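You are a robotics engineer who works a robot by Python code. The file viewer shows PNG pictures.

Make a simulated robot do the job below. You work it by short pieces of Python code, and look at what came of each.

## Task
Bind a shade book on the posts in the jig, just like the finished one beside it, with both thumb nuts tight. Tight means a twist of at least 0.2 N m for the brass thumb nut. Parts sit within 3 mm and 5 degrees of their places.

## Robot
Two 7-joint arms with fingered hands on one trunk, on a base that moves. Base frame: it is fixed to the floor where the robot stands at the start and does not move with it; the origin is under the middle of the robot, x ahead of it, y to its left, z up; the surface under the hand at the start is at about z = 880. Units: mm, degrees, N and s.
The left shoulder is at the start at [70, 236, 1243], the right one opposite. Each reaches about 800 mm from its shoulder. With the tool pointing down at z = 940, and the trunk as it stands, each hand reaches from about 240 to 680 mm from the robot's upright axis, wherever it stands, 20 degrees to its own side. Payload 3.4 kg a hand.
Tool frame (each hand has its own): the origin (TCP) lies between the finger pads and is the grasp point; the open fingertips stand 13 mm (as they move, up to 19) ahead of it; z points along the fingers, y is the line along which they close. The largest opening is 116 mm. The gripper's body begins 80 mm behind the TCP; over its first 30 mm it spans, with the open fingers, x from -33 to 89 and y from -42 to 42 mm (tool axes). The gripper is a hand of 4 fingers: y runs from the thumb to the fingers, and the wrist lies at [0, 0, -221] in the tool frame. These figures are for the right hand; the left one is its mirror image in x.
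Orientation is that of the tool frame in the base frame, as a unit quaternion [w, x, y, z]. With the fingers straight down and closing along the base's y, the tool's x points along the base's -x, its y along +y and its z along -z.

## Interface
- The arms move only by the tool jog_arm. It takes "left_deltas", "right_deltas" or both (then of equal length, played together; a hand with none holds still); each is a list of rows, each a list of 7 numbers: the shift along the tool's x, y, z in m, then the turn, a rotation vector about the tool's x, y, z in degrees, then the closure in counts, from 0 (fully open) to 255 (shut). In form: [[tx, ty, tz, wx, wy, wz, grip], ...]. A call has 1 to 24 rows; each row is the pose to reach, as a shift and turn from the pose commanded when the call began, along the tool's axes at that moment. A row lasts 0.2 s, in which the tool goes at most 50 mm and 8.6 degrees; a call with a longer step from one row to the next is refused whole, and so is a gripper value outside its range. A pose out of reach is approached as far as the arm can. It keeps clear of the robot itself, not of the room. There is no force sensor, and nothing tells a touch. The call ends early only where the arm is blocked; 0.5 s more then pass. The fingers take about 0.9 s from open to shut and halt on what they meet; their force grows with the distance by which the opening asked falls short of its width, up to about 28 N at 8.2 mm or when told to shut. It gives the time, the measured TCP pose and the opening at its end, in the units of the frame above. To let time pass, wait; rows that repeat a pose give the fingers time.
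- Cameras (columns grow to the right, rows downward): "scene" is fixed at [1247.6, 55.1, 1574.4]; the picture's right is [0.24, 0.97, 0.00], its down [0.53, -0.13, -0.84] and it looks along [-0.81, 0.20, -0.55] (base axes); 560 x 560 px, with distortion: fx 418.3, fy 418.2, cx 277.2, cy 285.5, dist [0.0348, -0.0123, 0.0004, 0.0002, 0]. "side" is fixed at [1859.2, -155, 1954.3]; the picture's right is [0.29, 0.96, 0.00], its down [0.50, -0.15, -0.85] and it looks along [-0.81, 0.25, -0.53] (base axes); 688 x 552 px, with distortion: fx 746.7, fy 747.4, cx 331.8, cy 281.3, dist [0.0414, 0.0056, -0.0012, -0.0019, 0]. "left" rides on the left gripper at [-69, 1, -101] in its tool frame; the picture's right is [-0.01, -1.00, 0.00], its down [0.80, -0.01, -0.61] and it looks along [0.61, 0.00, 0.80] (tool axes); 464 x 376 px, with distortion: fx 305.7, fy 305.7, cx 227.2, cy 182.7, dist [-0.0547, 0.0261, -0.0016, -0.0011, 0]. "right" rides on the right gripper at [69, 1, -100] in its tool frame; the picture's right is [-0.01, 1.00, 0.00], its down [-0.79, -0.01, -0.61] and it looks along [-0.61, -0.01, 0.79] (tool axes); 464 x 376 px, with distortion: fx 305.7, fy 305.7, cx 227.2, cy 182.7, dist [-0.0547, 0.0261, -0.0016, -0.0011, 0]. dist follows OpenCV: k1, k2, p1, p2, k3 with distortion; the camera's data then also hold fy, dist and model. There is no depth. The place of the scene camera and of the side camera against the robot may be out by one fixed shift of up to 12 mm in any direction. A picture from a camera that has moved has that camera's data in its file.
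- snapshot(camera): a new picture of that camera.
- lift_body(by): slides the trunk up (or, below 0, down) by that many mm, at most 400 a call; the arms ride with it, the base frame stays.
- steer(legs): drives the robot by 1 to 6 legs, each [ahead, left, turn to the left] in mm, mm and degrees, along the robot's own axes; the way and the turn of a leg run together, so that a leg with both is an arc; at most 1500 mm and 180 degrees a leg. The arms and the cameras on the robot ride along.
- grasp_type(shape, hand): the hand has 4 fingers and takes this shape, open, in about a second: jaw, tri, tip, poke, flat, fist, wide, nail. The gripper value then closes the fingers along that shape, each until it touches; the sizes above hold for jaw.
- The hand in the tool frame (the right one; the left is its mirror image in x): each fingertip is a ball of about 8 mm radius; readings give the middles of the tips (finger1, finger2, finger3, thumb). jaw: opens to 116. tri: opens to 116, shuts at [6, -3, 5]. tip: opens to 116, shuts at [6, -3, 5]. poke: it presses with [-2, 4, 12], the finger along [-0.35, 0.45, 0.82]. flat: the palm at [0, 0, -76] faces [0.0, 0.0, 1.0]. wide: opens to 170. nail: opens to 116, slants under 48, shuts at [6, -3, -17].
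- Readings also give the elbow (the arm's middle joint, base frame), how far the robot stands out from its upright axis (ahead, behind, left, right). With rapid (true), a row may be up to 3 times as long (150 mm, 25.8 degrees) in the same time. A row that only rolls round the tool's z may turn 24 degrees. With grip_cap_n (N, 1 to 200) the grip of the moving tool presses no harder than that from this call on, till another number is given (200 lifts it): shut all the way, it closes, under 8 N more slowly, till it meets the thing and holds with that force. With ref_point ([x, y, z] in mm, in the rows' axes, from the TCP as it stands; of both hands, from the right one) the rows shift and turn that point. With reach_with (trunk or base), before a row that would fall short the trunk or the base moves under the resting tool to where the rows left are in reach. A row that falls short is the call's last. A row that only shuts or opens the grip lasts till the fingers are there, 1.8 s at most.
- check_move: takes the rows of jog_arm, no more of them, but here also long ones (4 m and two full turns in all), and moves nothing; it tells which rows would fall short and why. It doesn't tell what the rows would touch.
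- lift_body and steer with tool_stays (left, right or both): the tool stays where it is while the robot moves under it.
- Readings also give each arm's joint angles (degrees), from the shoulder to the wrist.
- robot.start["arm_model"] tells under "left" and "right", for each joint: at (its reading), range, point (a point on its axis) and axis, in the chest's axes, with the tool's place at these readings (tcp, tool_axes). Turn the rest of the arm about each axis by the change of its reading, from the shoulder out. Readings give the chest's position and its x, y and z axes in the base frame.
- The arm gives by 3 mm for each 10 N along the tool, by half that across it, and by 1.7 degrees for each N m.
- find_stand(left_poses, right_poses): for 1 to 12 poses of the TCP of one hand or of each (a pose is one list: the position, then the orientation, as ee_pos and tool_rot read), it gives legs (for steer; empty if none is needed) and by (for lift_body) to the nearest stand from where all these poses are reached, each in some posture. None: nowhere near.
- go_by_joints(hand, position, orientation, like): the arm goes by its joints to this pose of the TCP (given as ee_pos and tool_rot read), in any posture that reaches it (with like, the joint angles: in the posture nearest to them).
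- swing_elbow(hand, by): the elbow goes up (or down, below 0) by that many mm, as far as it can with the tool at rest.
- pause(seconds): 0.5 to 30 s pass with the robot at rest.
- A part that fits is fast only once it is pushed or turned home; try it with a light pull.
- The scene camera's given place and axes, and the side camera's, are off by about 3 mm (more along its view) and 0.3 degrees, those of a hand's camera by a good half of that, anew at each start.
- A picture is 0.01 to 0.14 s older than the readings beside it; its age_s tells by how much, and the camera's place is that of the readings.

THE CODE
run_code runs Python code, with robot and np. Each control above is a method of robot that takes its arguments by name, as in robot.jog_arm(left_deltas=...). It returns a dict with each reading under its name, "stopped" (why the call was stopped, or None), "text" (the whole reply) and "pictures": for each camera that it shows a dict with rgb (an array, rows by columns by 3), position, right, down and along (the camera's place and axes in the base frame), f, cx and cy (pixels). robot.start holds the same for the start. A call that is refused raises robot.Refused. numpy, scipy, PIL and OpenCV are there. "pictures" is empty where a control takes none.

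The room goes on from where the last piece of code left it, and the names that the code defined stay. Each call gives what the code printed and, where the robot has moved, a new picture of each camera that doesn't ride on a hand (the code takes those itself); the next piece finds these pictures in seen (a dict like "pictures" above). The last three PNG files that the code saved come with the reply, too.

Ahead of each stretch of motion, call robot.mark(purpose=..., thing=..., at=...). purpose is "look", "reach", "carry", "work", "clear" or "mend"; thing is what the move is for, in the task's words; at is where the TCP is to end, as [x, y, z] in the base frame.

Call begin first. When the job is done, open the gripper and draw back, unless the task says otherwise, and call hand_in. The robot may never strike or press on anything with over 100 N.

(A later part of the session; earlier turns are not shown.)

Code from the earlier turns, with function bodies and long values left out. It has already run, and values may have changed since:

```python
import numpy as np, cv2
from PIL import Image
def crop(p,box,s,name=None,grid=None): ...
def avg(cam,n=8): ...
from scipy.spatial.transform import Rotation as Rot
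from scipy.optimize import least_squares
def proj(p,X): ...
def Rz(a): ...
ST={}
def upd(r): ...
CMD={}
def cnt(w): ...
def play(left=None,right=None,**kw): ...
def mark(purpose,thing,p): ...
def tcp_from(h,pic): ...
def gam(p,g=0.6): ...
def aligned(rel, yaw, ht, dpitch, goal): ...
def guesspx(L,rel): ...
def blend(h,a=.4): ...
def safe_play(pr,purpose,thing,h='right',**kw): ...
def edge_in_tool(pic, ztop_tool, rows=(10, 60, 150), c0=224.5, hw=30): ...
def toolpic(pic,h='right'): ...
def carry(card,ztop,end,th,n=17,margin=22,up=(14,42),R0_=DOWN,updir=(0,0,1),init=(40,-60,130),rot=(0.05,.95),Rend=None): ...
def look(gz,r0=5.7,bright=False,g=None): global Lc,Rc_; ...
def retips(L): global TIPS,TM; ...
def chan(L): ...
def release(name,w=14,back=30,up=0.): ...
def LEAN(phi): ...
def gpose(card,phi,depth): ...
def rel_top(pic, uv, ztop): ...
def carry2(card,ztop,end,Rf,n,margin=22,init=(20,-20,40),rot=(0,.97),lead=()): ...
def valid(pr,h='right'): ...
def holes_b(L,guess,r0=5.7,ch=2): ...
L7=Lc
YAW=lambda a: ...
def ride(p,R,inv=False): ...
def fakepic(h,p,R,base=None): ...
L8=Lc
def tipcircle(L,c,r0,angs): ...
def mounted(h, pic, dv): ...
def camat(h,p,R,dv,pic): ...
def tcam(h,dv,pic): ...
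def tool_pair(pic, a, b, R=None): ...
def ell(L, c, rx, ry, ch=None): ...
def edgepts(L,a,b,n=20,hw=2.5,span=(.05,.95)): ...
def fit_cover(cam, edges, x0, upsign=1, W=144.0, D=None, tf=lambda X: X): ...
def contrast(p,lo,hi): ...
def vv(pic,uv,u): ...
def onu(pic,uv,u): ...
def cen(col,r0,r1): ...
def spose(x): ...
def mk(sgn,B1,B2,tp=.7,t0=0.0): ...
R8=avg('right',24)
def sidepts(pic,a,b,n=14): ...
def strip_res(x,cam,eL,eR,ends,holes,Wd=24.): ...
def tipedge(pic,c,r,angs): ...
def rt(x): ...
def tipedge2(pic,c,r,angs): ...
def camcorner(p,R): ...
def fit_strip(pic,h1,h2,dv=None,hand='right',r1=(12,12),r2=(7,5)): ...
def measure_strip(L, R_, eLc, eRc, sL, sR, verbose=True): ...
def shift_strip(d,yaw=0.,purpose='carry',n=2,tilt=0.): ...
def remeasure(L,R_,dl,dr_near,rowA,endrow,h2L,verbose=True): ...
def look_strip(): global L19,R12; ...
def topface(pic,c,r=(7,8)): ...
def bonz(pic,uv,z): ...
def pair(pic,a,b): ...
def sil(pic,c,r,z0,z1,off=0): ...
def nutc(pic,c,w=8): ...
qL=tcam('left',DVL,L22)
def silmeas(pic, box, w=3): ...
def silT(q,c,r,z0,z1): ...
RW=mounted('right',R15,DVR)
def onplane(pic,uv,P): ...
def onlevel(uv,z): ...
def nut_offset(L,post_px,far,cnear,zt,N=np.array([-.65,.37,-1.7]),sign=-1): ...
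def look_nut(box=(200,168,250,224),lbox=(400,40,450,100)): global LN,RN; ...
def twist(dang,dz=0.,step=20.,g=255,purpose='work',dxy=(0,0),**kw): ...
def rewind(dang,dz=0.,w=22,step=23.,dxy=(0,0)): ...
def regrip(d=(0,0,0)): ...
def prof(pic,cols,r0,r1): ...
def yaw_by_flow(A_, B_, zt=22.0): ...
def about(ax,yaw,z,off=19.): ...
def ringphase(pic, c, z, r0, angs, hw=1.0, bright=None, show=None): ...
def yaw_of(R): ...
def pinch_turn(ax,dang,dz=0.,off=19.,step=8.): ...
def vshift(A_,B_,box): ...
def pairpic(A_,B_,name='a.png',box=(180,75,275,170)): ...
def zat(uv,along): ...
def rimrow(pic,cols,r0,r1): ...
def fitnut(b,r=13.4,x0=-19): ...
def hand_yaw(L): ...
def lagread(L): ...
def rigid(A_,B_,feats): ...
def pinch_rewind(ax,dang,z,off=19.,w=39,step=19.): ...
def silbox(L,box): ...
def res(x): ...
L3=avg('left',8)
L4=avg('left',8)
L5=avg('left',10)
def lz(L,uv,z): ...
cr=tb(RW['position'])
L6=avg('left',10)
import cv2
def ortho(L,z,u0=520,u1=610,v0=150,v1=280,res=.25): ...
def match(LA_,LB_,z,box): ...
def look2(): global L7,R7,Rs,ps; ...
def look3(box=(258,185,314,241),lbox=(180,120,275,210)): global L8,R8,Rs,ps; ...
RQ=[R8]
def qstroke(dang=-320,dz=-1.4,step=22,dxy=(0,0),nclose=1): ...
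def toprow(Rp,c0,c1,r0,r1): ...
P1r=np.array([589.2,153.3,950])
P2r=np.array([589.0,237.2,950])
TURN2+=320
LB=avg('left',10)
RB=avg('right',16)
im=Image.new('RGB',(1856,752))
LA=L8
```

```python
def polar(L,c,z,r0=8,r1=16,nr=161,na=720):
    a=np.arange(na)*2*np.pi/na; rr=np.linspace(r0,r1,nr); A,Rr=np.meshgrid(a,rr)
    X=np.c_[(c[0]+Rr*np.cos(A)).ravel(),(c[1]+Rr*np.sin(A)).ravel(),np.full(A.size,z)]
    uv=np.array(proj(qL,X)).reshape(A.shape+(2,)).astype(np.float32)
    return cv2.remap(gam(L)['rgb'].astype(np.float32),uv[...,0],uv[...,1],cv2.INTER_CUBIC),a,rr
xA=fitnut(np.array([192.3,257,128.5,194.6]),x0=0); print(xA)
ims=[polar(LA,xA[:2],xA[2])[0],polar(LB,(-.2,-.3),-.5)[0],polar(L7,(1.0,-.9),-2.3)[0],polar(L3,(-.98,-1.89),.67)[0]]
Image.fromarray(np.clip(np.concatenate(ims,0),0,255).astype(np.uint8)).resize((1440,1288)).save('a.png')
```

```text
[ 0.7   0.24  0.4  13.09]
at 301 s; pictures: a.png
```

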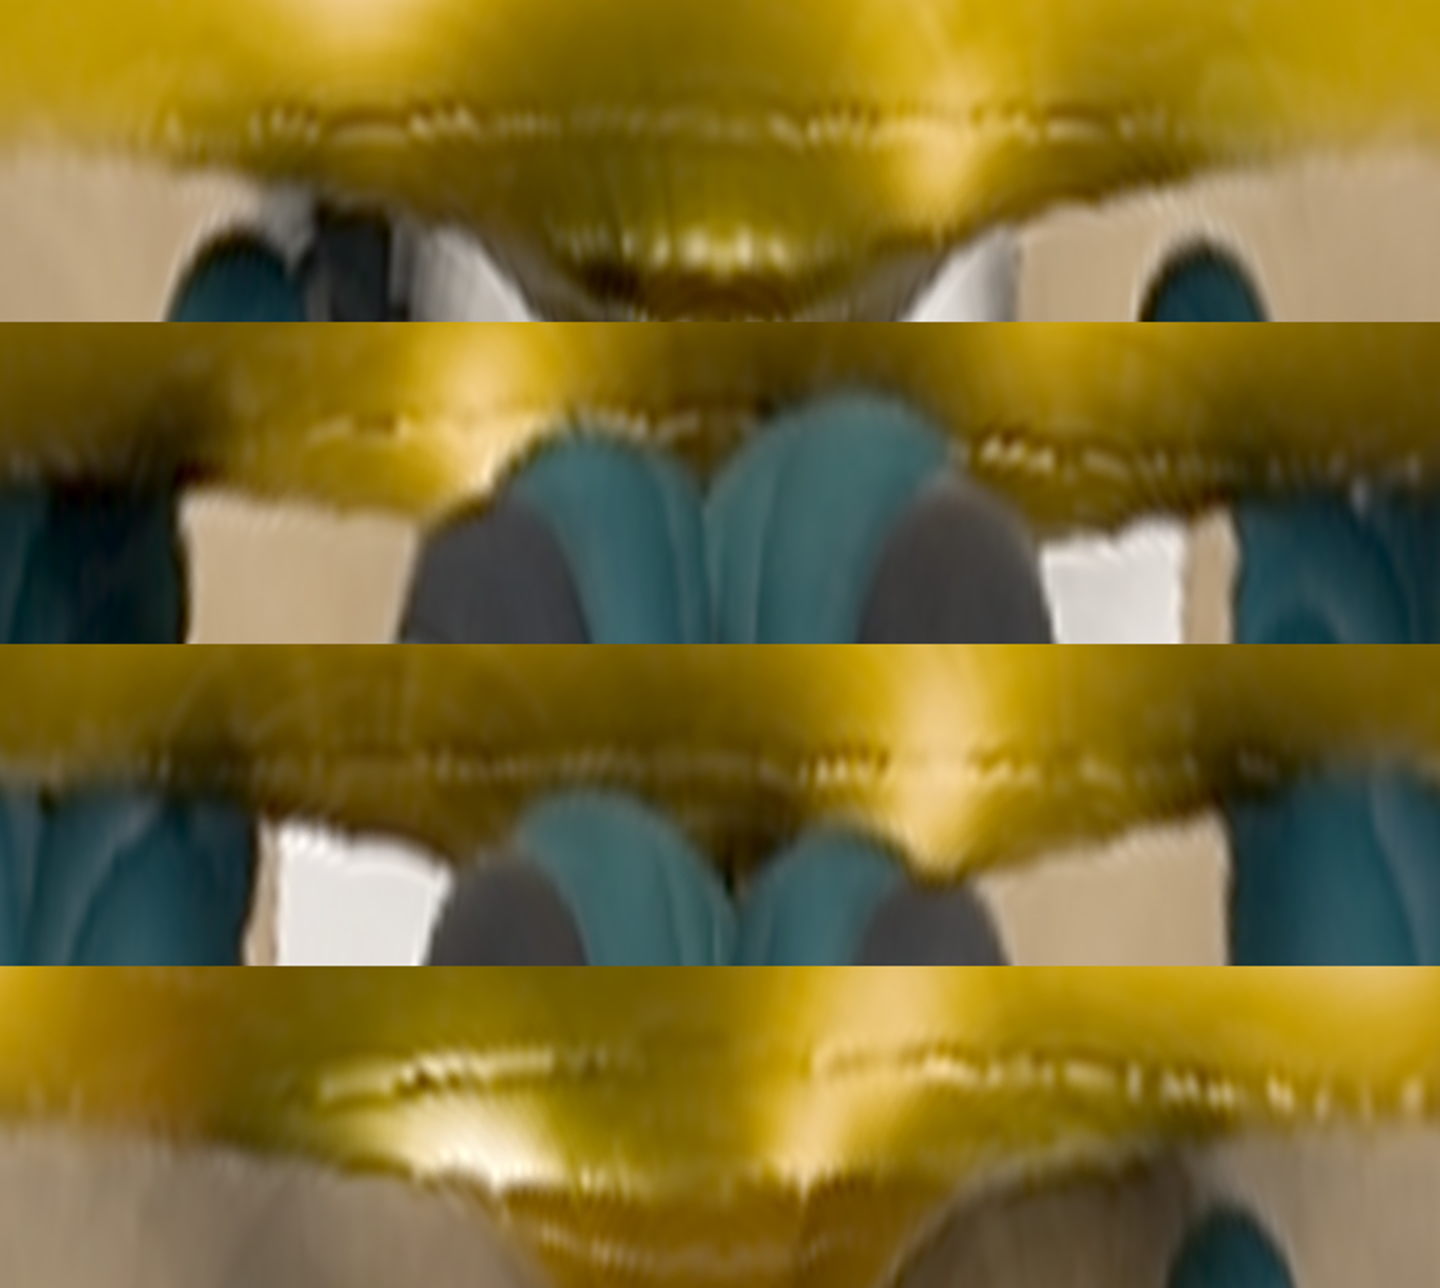

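```python
import scipy.ndimage as ndi
def outline(L,c,z,rng,r0=11.5,r1=15.2):
    P,a,rr=polar(L,c,z,r0,r1,int((r1-r0)*25)+1); P=ndi.gaussian_filter(P,(1,1.5,0),mode='nearest')
    g=np.gradient(P[...,2],axis=0)   # blue rises from brass to background
    out=[]
    for j in range(len(a)):
        d=np.degrees(a[j])
        if not any(lo<=d<=hi or lo<=d-360<=hi for lo,hi in rng): continue
        i=g[:,j].argmax(); w=np.clip(g[:,j]-.5*g[i,j],0,None); w[np.abs(rr-rr[i])>.6]=0
        if g[i,j]>1.0 and 2<i<len(rr)-3: out.append((a[j],(w*rr).sum()/w.sum()))
    o=np.array(out); return np.c_[c[0]+o[:,1]*np.cos(o[:,0]),c[1]+o[:,1]*np.sin(o[:,0])]
def fit16(E,c):
    best=None
    def f(x):
        d=E-x[:2]; an=np.arctan2(d[:,1],d[:,0]); ph=(an-x[3])%(np.pi/8)-np.pi/16
        return np.hypot(*d.T)*np.cos(ph)-x[2]*np.cos(np.pi/16)
    S=[least_squares(f,[c[0],c[1],13.4,p],loss='soft_l1',f_scale=.08) for p in np.arange(6)*np.pi/48]
    s=min(S,key=lambda s:s.cost)
    def circ(x): return np.hypot(*(E-x[:2]).T)-x[2]
    s0=least_squares(circ,[c[0],c[1],13.3],loss='soft_l1',f_scale=.08)
    return np.r_[s.x[:3],np.degrees(s.x[3])%22.5,len(E),np.median(np.abs(s.fun)),s.cost/s0.cost]
def facet(L,c,zt,rng=((52,100),(262,305))):
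    E=outline(L,c,zt+2,rng); r=fit16(E,c); E=outline(L,r[:2],zt+2,rng); return fit16(E,r[:2])
for nm,L,c,zt in (('LA',LA,xA[:2],xA[2]),('LB',LB,(0,-.3),-.5),('L7',L7,(0,-.9),-3.3),('L6',L6,(0,-.9),-3.3),('L5',L5,(0,-.9),-3.3),('L4',L4,(0,-.6),-3.3)):
    print(nm,facet(L,c,zt))
```

```text
LA [  0.84   0.14  13.47   9.59 175.     0.07   1.  ]
LB [  0.17  -0.63  13.55  13.25 184.     0.05   0.92]
L7 [  0.27  -1.01  13.34  14.16 184.     0.05   0.94]
L6 [  0.36  -0.82  13.45  15.53 184.     0.11   0.96]
L5 [  0.42  -0.79  13.44  15.43 184.     0.1    0.93]
L4 [  0.11  -0.42  13.41  14.36 179.     0.08   0.99]
at 301 s; pictures: none, as the robot has not moved
```

```python
pl,Rl=CMD['left']; mark('work','brass thumb nut',pl); play(left=[(pl,Rl,255)])
LC=avg('left',12); RC=avg('right',16); print(ST['left_fingertips'],facet(LC,(0,0),-1))
twist(-146.25,-1.0,step=20); TURN2+=146
LD=avg('left',12); RD=avg('right',16); print(ST['left_fingertips'],facet(LD,(0,0),-1)); print(vshift(RC,RD,(212,176,246,203)))
pairpic(LC,LD,'a.png',box=(180,120,275,210))
```

```text
left at [586.9 236.5 954.1] err [-2.3  0.2 -0.8] roterr [ 0.11  0.33 -0.22] open 0.3 q [90.3, 40.6, -104.1, 111.5, -94.9, 77.1, 154.9] t 302.4
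[[-19.5, 6.2, 3.4], [19.1, 5.1, 4.5], [19.0, -4.9, 4.1], [-19.0, -3.4, 3.2]] [ -0.69   0.16  13.44  13.52 184.     0.03   0.81]
None at [587.32 236.16 955.7 ] err [-1.88 -0.14  1.8 ] roterr [ 0.11 -0.35 -0.16] open 0.3 q [93.7, 40.2, -107.6, 112.3, -93.7, 74.9, 9.6] t 304.9
[[-19.1, 8.2, 4.7], [19.4, -3.5, 0.0], [18.5, -7.7, 6.5], [-19.2, 5.1, -1.2]] [ -0.35   0.4   12.87   1.58 137.     0.3    0.94]
[-0.51 -0.2 ]
at 305 s; pictures: scene, side, a.png
```

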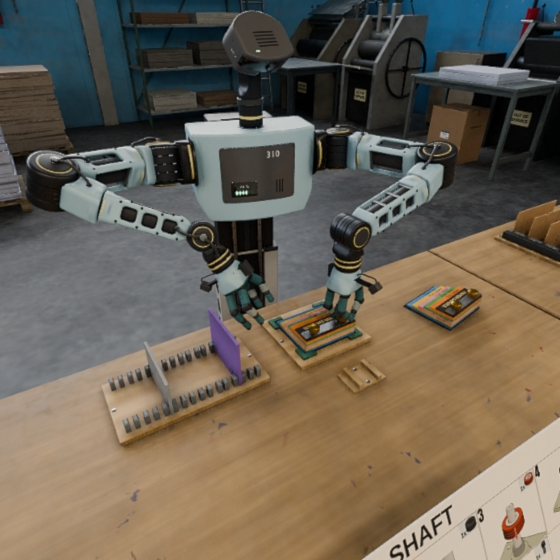

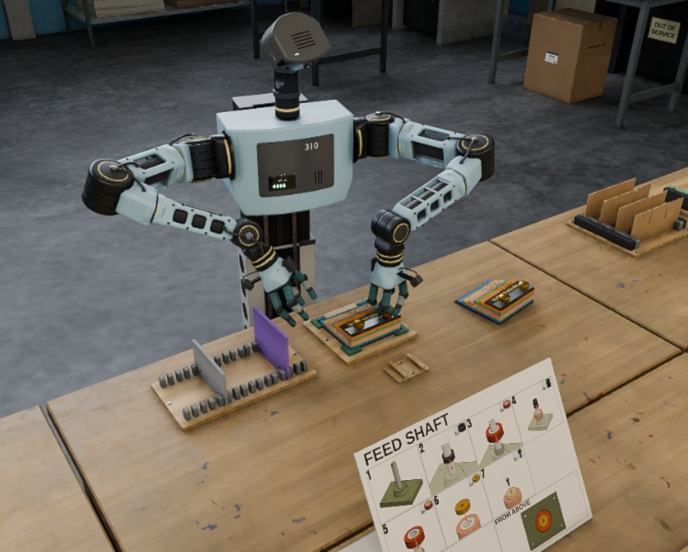

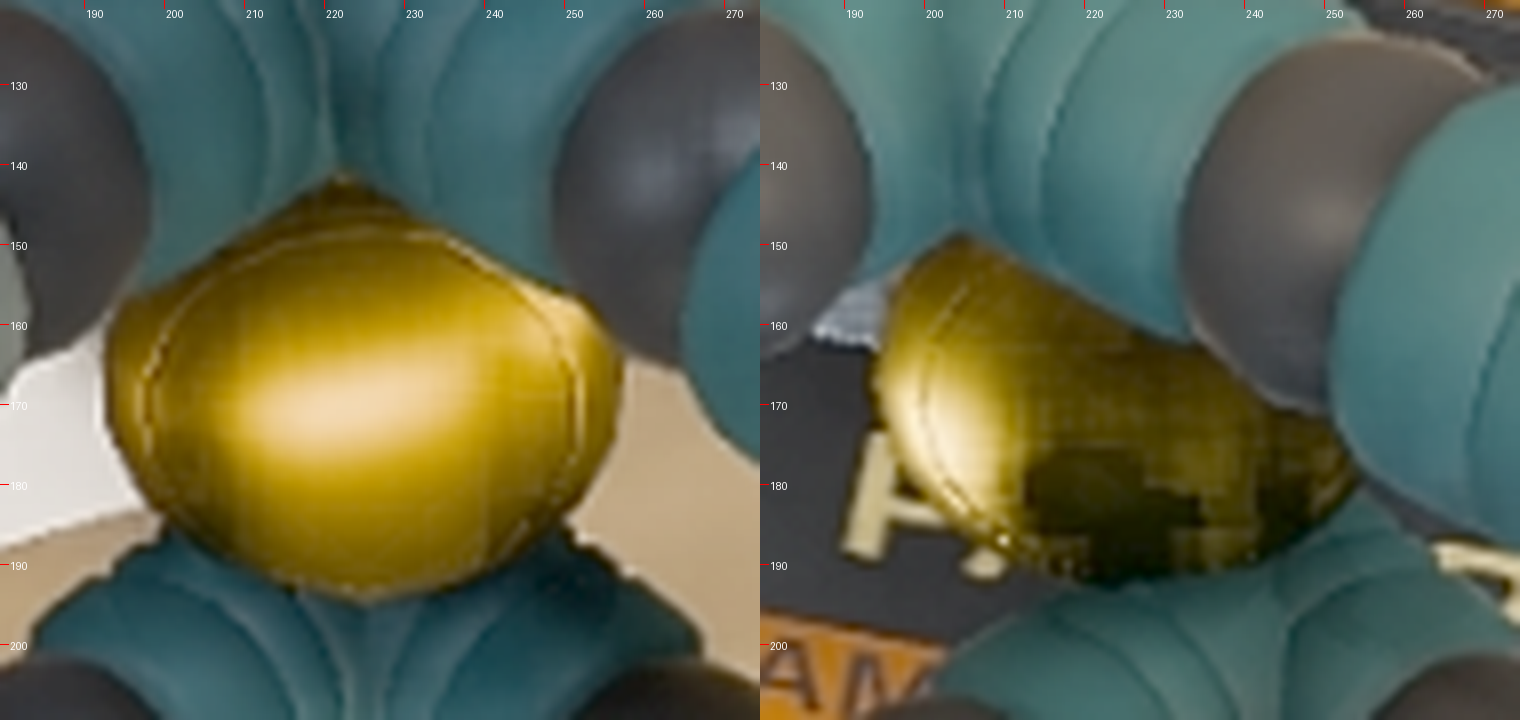

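```python
pl,Rl=CMD['left']; g40=cnt(40); mark('work','brass thumb nut',pl); play(left=[(pl,Rl,g40)])
LE=avg('left',12); RE=avg('right',16); print(ST['left_fingertips'])
im=Image.new('RGB',(1856,752)); im.paste(crop(gam(LD),(0,0,464,376),2),(0,0)); im.paste(crop(gam(LE),(0,0,464,376),2),(928,0)); im.save('a.png')
pairpic(LD,LE,'b.png',box=(180,120,275,210))
```

```text
left at [587.16 236.   955.4 ] err [-2.04 -0.3   1.5 ] roterr [-0.01 -0.23  0.09] open 41.1 q [93.6, 40.3, -107.6, 112.2, -93.5, 74.9, 9.6] t 305.9
[[-19.4, 29.3, 5.0], [19.1, 27.5, 5.3], [18.9, -27.8, 4.8], [-19.2, -28.9, 4.9]]
at 306 s; pictures: scene, side, a.png, b.png
```

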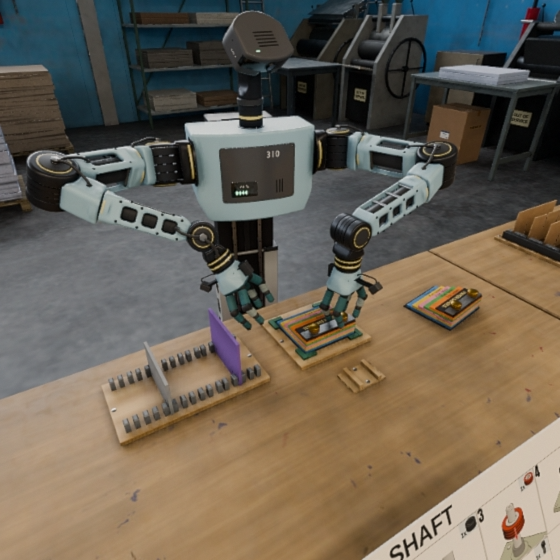

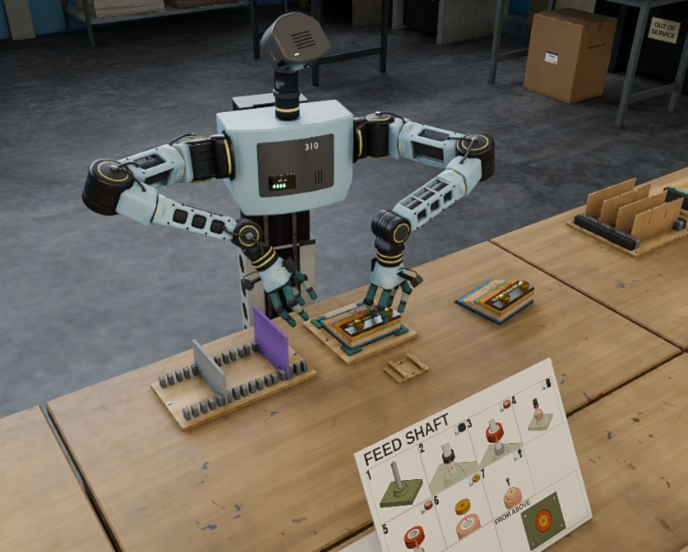

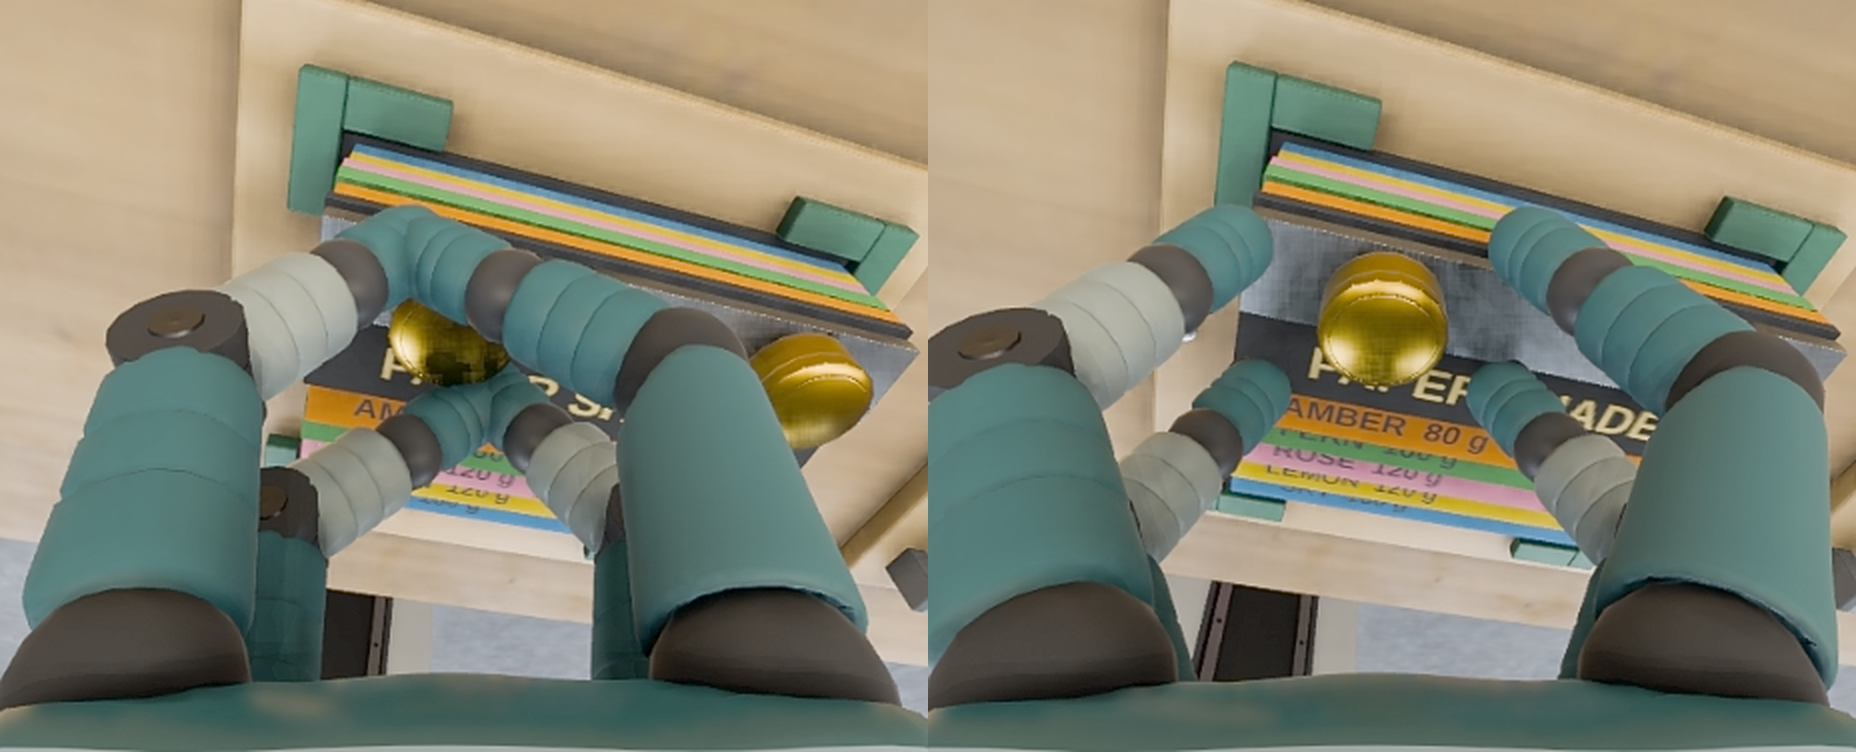

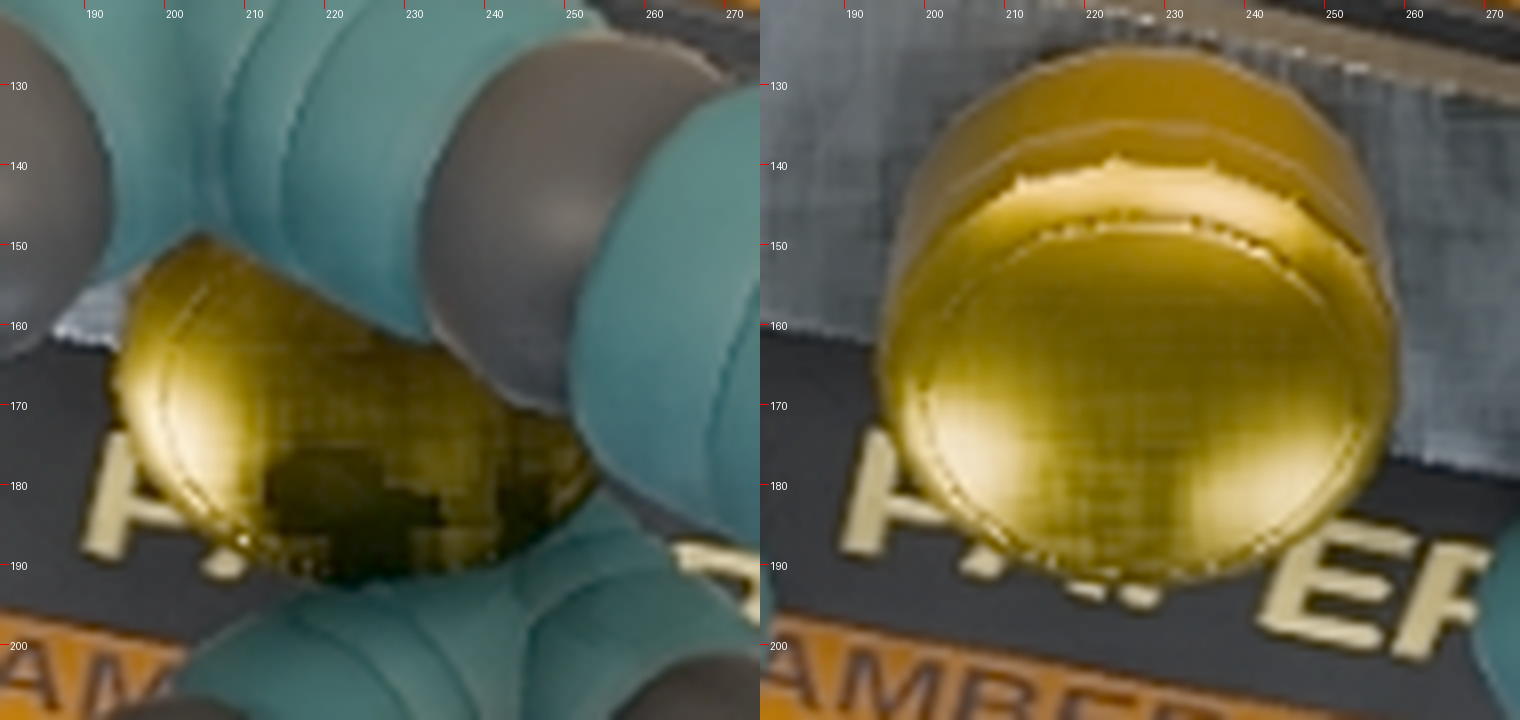

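```python
def handmotion(A_,B_,patches):
    p,R=tcp_from('left',A_); X=[];Y=[]
    for (cx,cy,w,z) in patches:
        d=vshift(A_,B_,(cx-w,cy-w,cx+w+1,cy+w+1)); X.append(R.T@(lz(A_,(cx,cy),z)-p)); Y.append(np.array([cx,cy])+d); print((cx,cy),d,end='; ')
    X=np.array(X);Y=np.array(Y)
    f=lambda x:(np.array(proj(qL,(X-x[:3])@Rot.from_rotvec(np.radians(x[3:])).as_matrix())).reshape(-1,2)-Y).ravel()
    s=least_squares(lambda x:np.r_[f(x),x[3:5]*.3,x[:3]*.02],np.zeros(6)+1e-3,diff_step=None); print('\nshift',s.x[:3],'turn about tool x,y,z',s.x[3:],'rms',np.sqrt((f(s.x)**2).mean())); return s.x
handmotion(LD,LE,[(152,35,6,900),(225,52,6,900),(146,103,5,900),(400,100,5,900),(455,117,5,900),(392,118,4,892),(175,42,5,900),(175,296,5,878)])
print(vshift(RD,RE,(212,176,246,203)),vshift(RD,RE,(160,105,200,135)),vshift(RC,RD,(160,105,200,135)),vshift(RC,RD,(320,45,350,75)),vshift(RD,RE,(320,45,350,75)))
xE=fitnut(np.array([194.2,259.6,125,192.5]),x0=0); print(xE)
```

```text
(152, 35) [ 0.1  -1.39]; (225, 52) [ 0.23 -0.79]; (146, 103) [-0.41 -4.7 ]; (400, 100) [0.1  0.06]; (455, 117) [-0.09  0.19]; (392, 118) [ 0.04 -0.01]; (175, 42) [ 0.03 -1.03]; (175, 296) [-0.72 -0.75]; 
shift [ 0.68 -1.1  -1.24] turn about tool x,y,z [-0.85 -0.32 -0.2 ] rms 0.7363713586978936
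[0.35 0.42] [0.24 0.22] [-0.39 -0.31] [-1.56  0.17] [0.46 0.15]
[-0.91 -0.68 -0.09 13.6 ]
at 306 s; pictures: none, as the robot has not moved
```

```python
ax2=np.array([590.0,235.8,0]); pl,Rl=CMD['left']; y0=yaw_of(Rl); y1=-72.; n=11; w=np.ones(n+1); w[0]=.55; w[-1]=.45; t=np.cumsum(w)/w.sum()
pr=[]
for s in t:
    p,R=about(ax2,y0+(y1-y0)*s,953.9-.3*s,18.7*s); p[:2]+=(pl-ax2)[:2]*(1-s); pr.append((p,R,cnt(40-4*s)))
print(valid(pr,'left'))
safe_play(pr,'work','brass thumb nut',h='left')
LP0=avg('left',12); RP0=avg('right',16); print(ST['left_fingertips'])
crop(gam(LP0),(160,60,290,175),10,'a.png',grid=5)
```

```text
True
left at [583.6  253.18 955.1 ] err [-0.62 -0.41  1.5 ] roterr [ 0.16 -0.16  0.18] open 36.6 q [95.2, 43.7, -108.8, 115.2, -93.2, 74.7, -76.8] t 308.7
[[-19.2, 26.1, 4.8], [18.7, 25.5, 4.8], [18.5, -26.2, 4.6], [-19.3, -26.4, 4.8]]
at 309 s; pictures: scene, side, a.png
```

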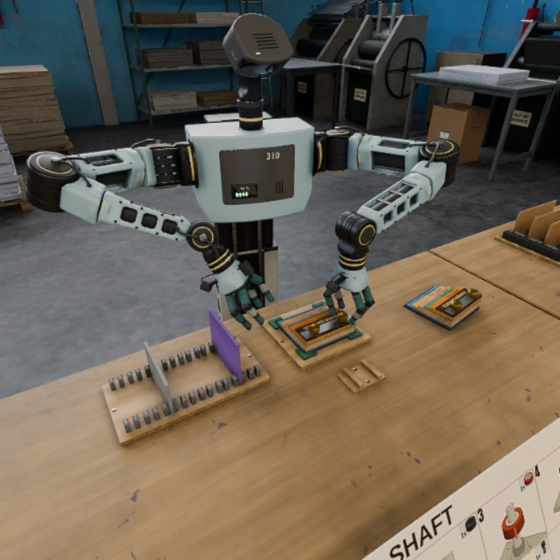

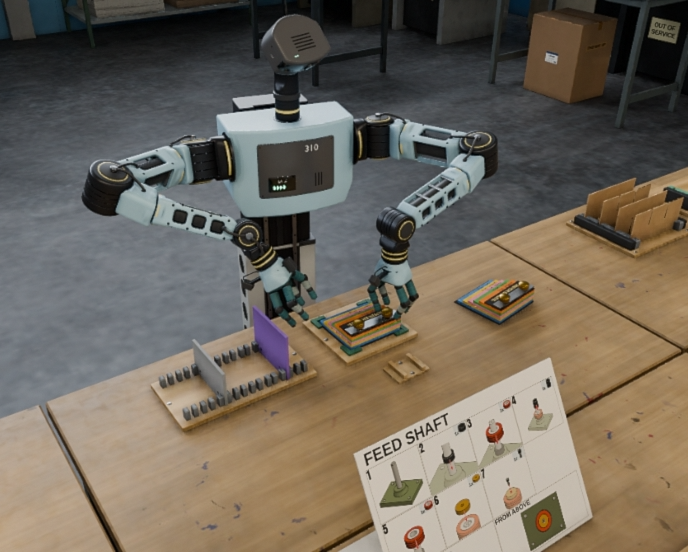

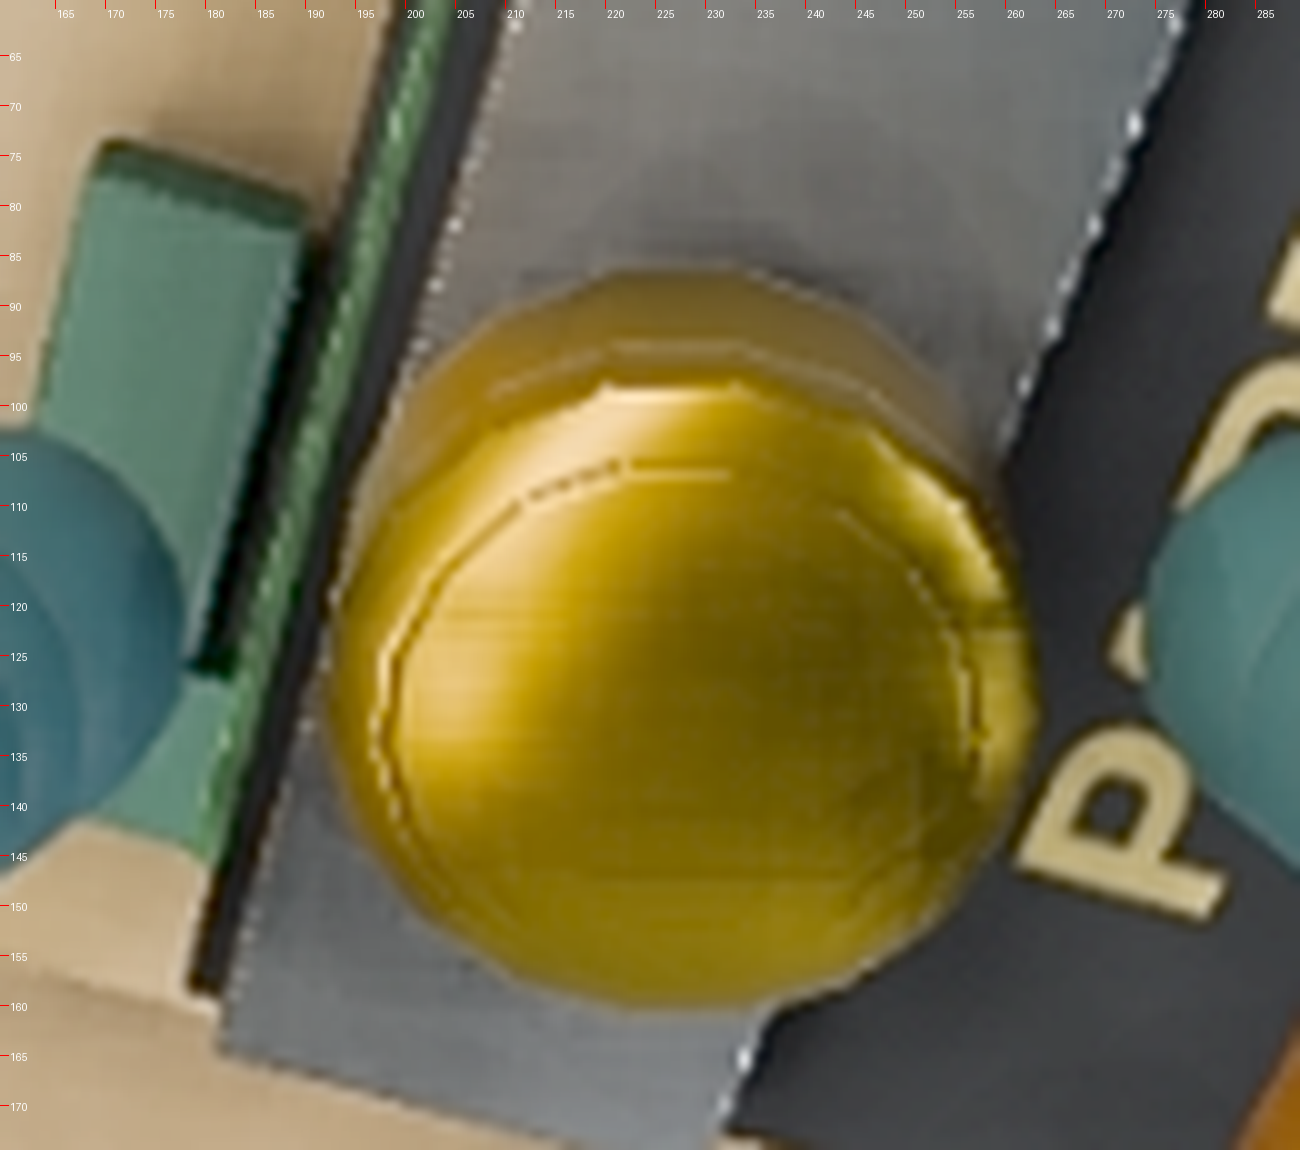

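```python
xP=fitnut(np.array([191.8,263.5,85.7,160.7])); print(xP)
for z in (-1,-.5,0,.5,1):
    s=least_squares(lambda x:silT(qL,x[:2],13.4,z+13,z)-np.array([191.8,263.5,85.7,160.7]),[-19,0.1],diff_step=1e-4); print(z,s.x,s.fun)
print(np.array(proj(qL,np.array(ST['left_fingertips']))))
crop(gam(LP0),(120,85,330,165),8,'a.png',grid=5)
crop(gam(RP0),(195,160,330,245),10,'b.png',grid=5)
```

```text
[-18.07  -0.82  -0.94  12.81]
-1 [-18.06  -0.82] [-0.01  0.01 -0.09  0.11]
-0.5 [-17.82  -0.82] [ 0.16 -0.16  0.05 -0.09]
0 [-17.59  -0.82] [ 0.32 -0.32  0.19 -0.29]
0.5 [-17.36  -0.83] [ 0.49 -0.49  0.32 -0.49]
1 [-17.12  -0.83] [ 0.65 -0.65  0.46 -0.68]
[[157.28 122.97]
 [169.31 198.54]
 [282.33 199.32]
 [294.39 123.95]]
at 309 s; pictures: a.png, b.png
```

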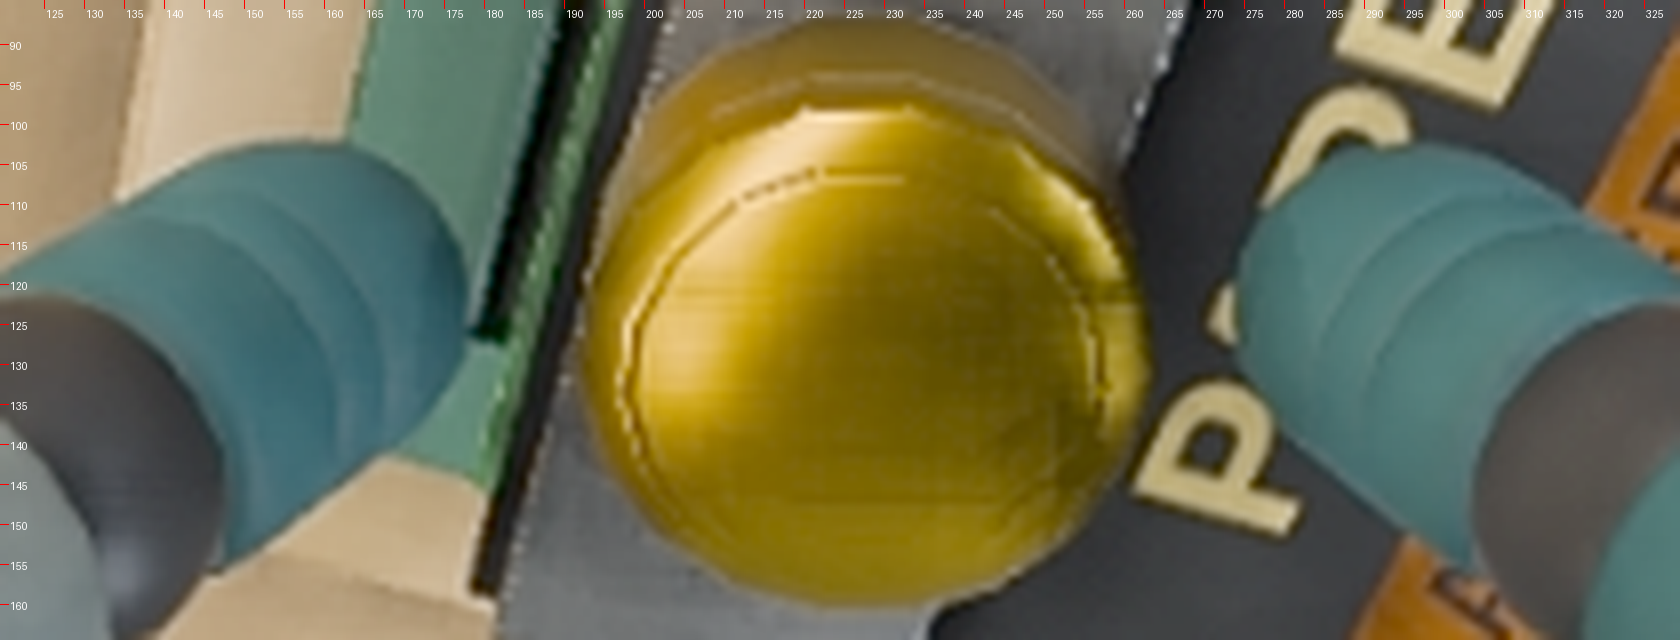

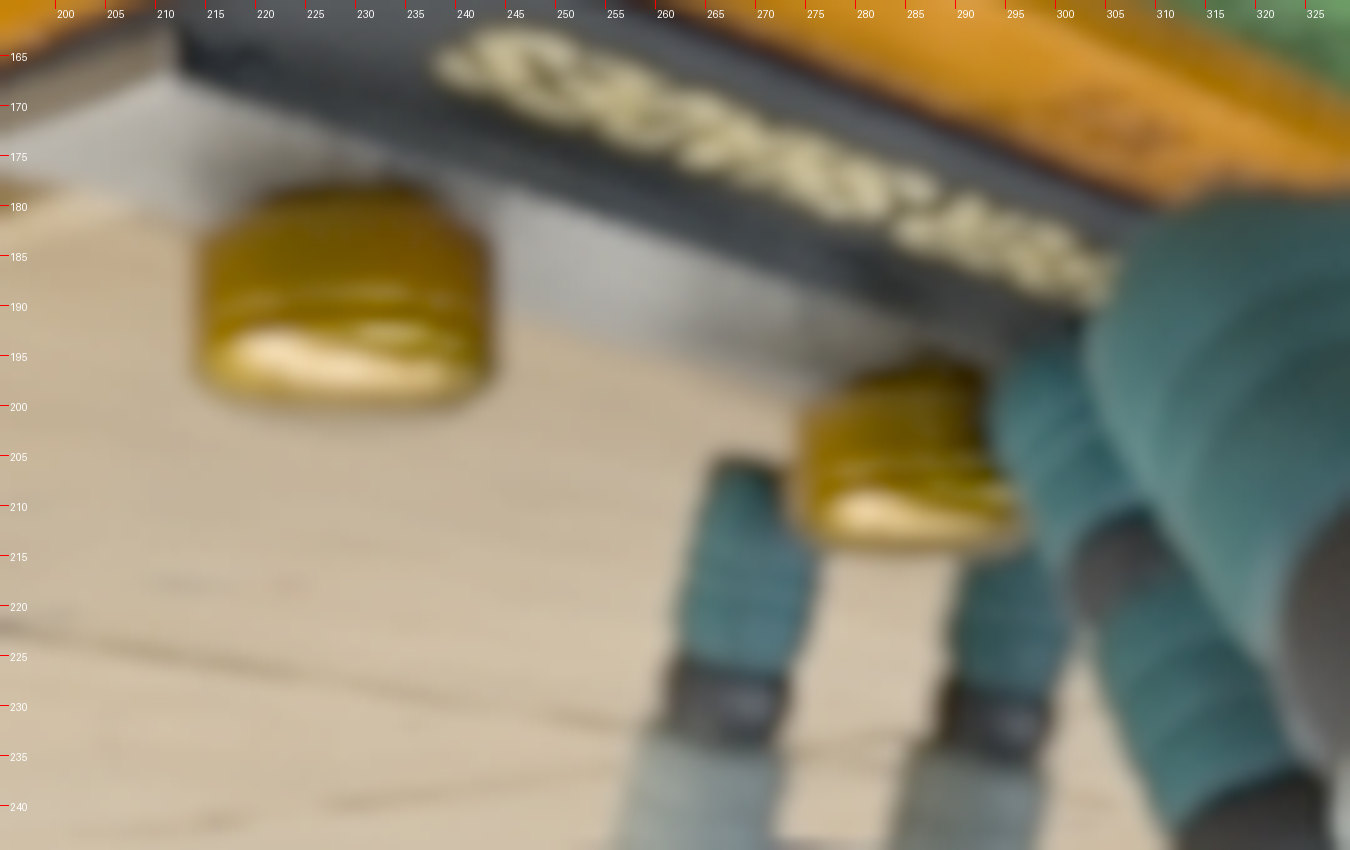

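```python
pl,Rl=CMD['left']; d=Rl@np.array([.7,-.7,0]); ax2=ax2+d; p1=pl+d
mark('work','brass thumb nut',p1); play(left=[(p1,Rl,cnt(33)),(p1,Rl,255)])
LP1=avg('left',12); RP1=avg('right',16); print(ST['left_fingertips'])
pairpic(LP0,LP1); print(vshift(RP0,RP1,(212,176,246,203)))
```

```text
left at [582.58 254.64 954.2 ] err [-0.76  0.6   0.6 ] roterr [ 0.16 -0.16  0.18] open 24.3 q [95.2, 44.0, -108.9, 115.5, -93.4, 74.7, -76.6] t 309.9
[[-19.6, 22.0, 5.2], [19.7, 13.4, 4.1], [19.5, -14.1, 4.0], [-19.4, -22.4, 4.1]]
[0.   0.02]
at 311 s; pictures: scene, side, a.png
```

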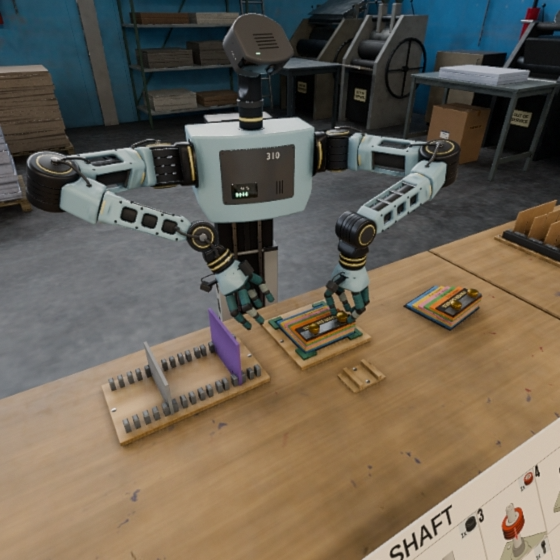

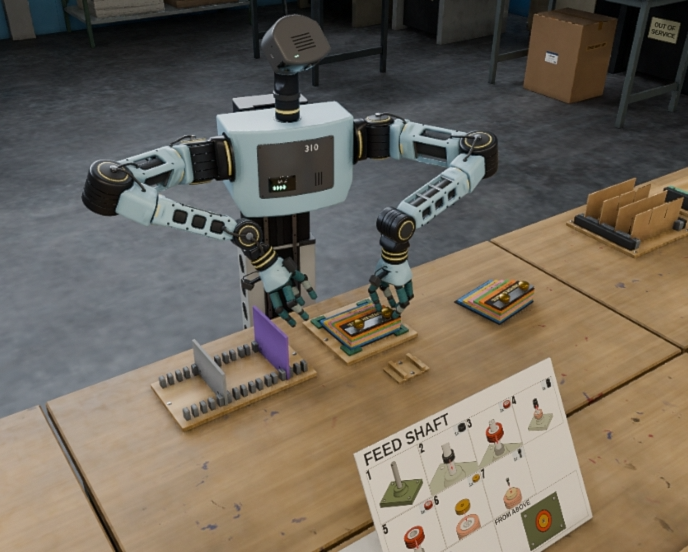

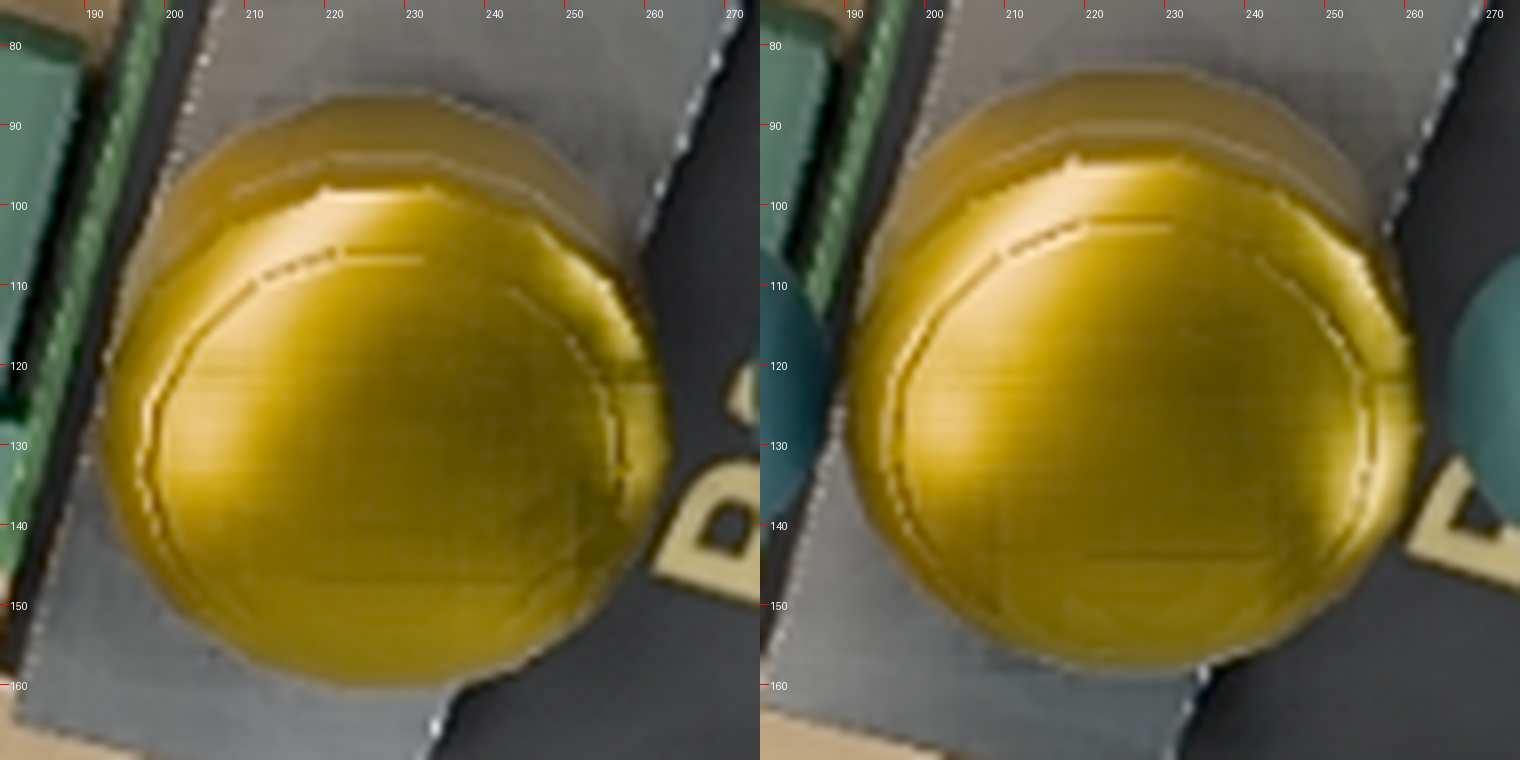

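```python
r=upd(robot.pause(seconds=1.0)); print(ST['left_fingertips'],ST['t'])
LP1=avg('left',12); RP1=avg('right',16)
pairpic(LP0,LP1); print(vshift(RP0,RP1,(212,176,246,203)))
```

```text
[[-19.6, 17.7, 3.9], [19.2, 4.0, 4.5], [19.1, -6.3, 4.3], [-18.7, -19.7, 3.1]] 311.7
[-0.81 -0.4 ]
at 312 s; pictures: scene, side, a.png
```

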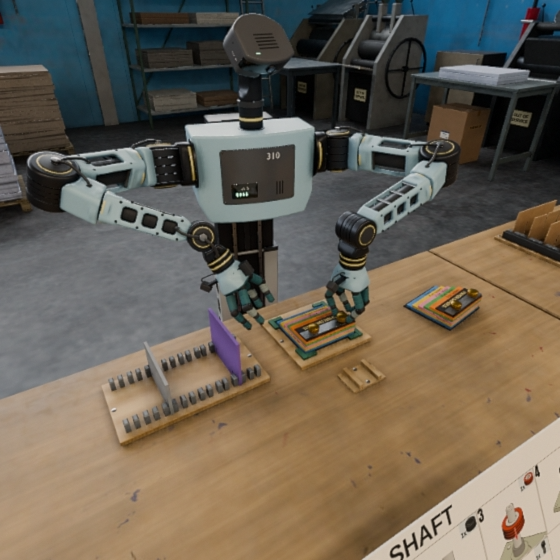

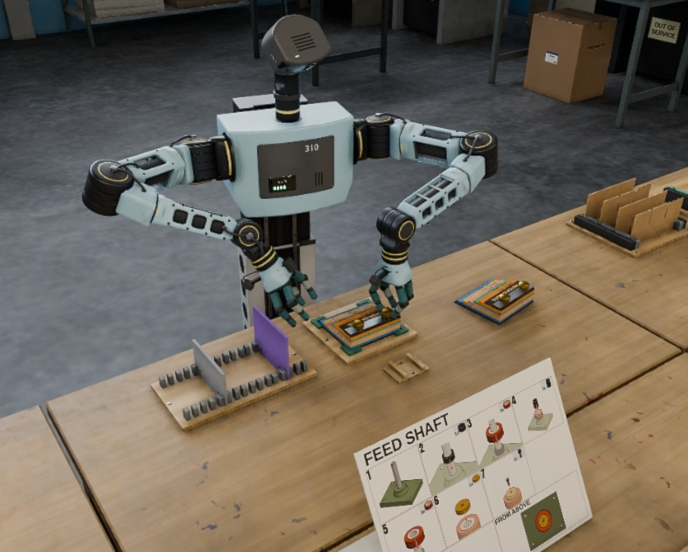

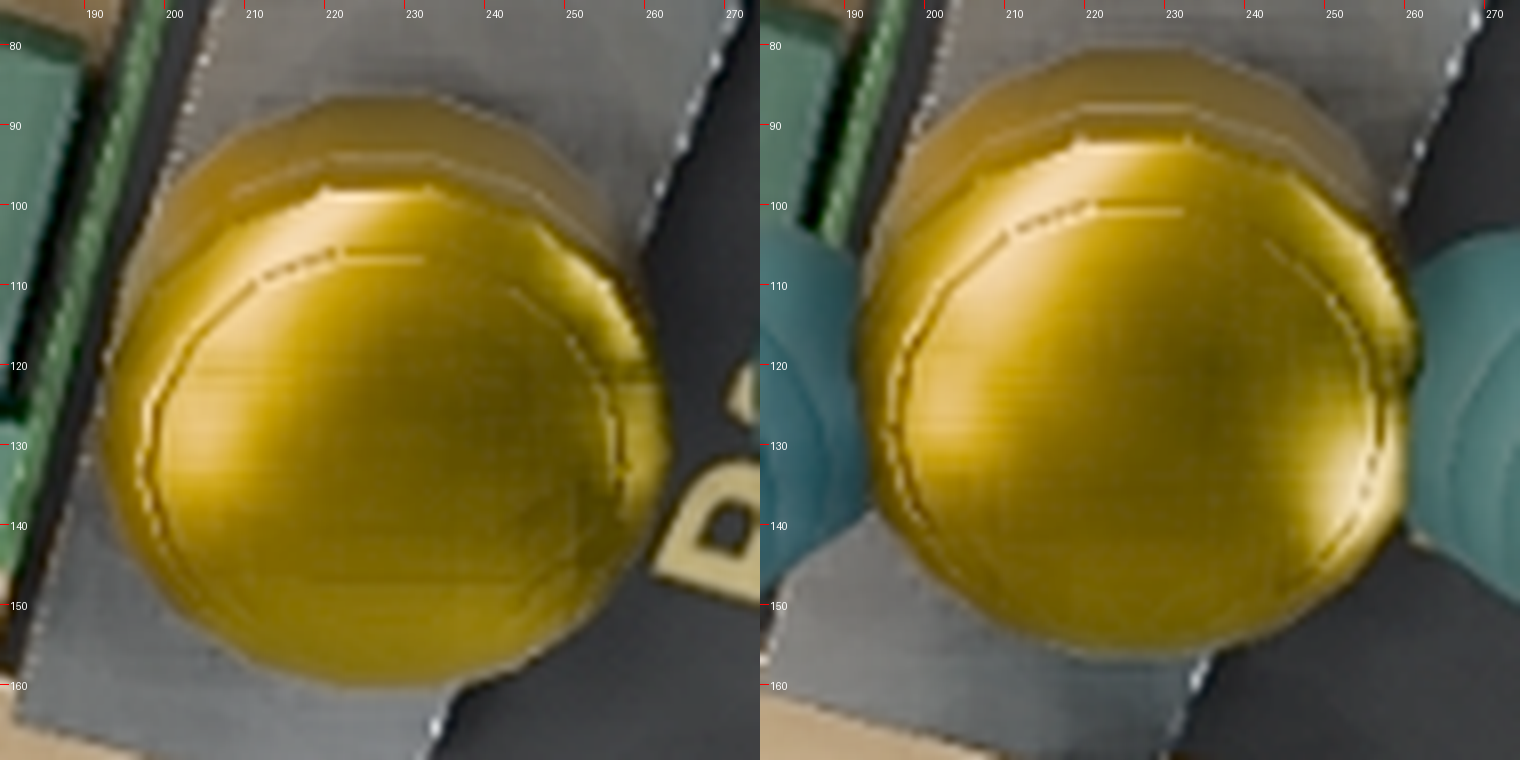

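```python
def pstep(dang,off=19.6,dz=0.,n=3):
    pl,Rl=CMD['left']; c=pl+Rl@np.array([-off,0,0]); pr=[]
    for s in np.cumsum([1]*(n-1)+[.7])/(n-.3):
        R=Rz(dang*s)@Rl; pr.append((c+R@np.array([off,0,0])+[0,0,dz*s],R,255))
    return safe_play(pr,'work','brass thumb nut',h='left')
pstep(-11.25,dz=-.3)
LP2=avg('left',12); RP2=avg('right',16); print(ST['left_fingertips'])
pairpic(LP1,LP2,box=(180,70,275,165)); print(vshift(RP1,RP2,(212,176,246,203)),vshift(RP1,RP2,(320,45,350,75)))
```

```text
left at [585.62 254.66 952.6 ] err [-1.47 -0.2  -0.7 ] roterr [ 0.32 -0.03  0.18] open 16.2 q [96.1, 43.4, -110.0, 114.7, -92.8, 74.1, -88.3] t 312.9
[[-19.6, 17.7, 3.9], [19.2, 4.0, 4.5], [19.1, -6.3, 4.3], [-18.6, -17.8, 3.6]]
[ 0.05 -0.11] [-0.04  0.11]
at 313 s; pictures: scene, side, a.png
```

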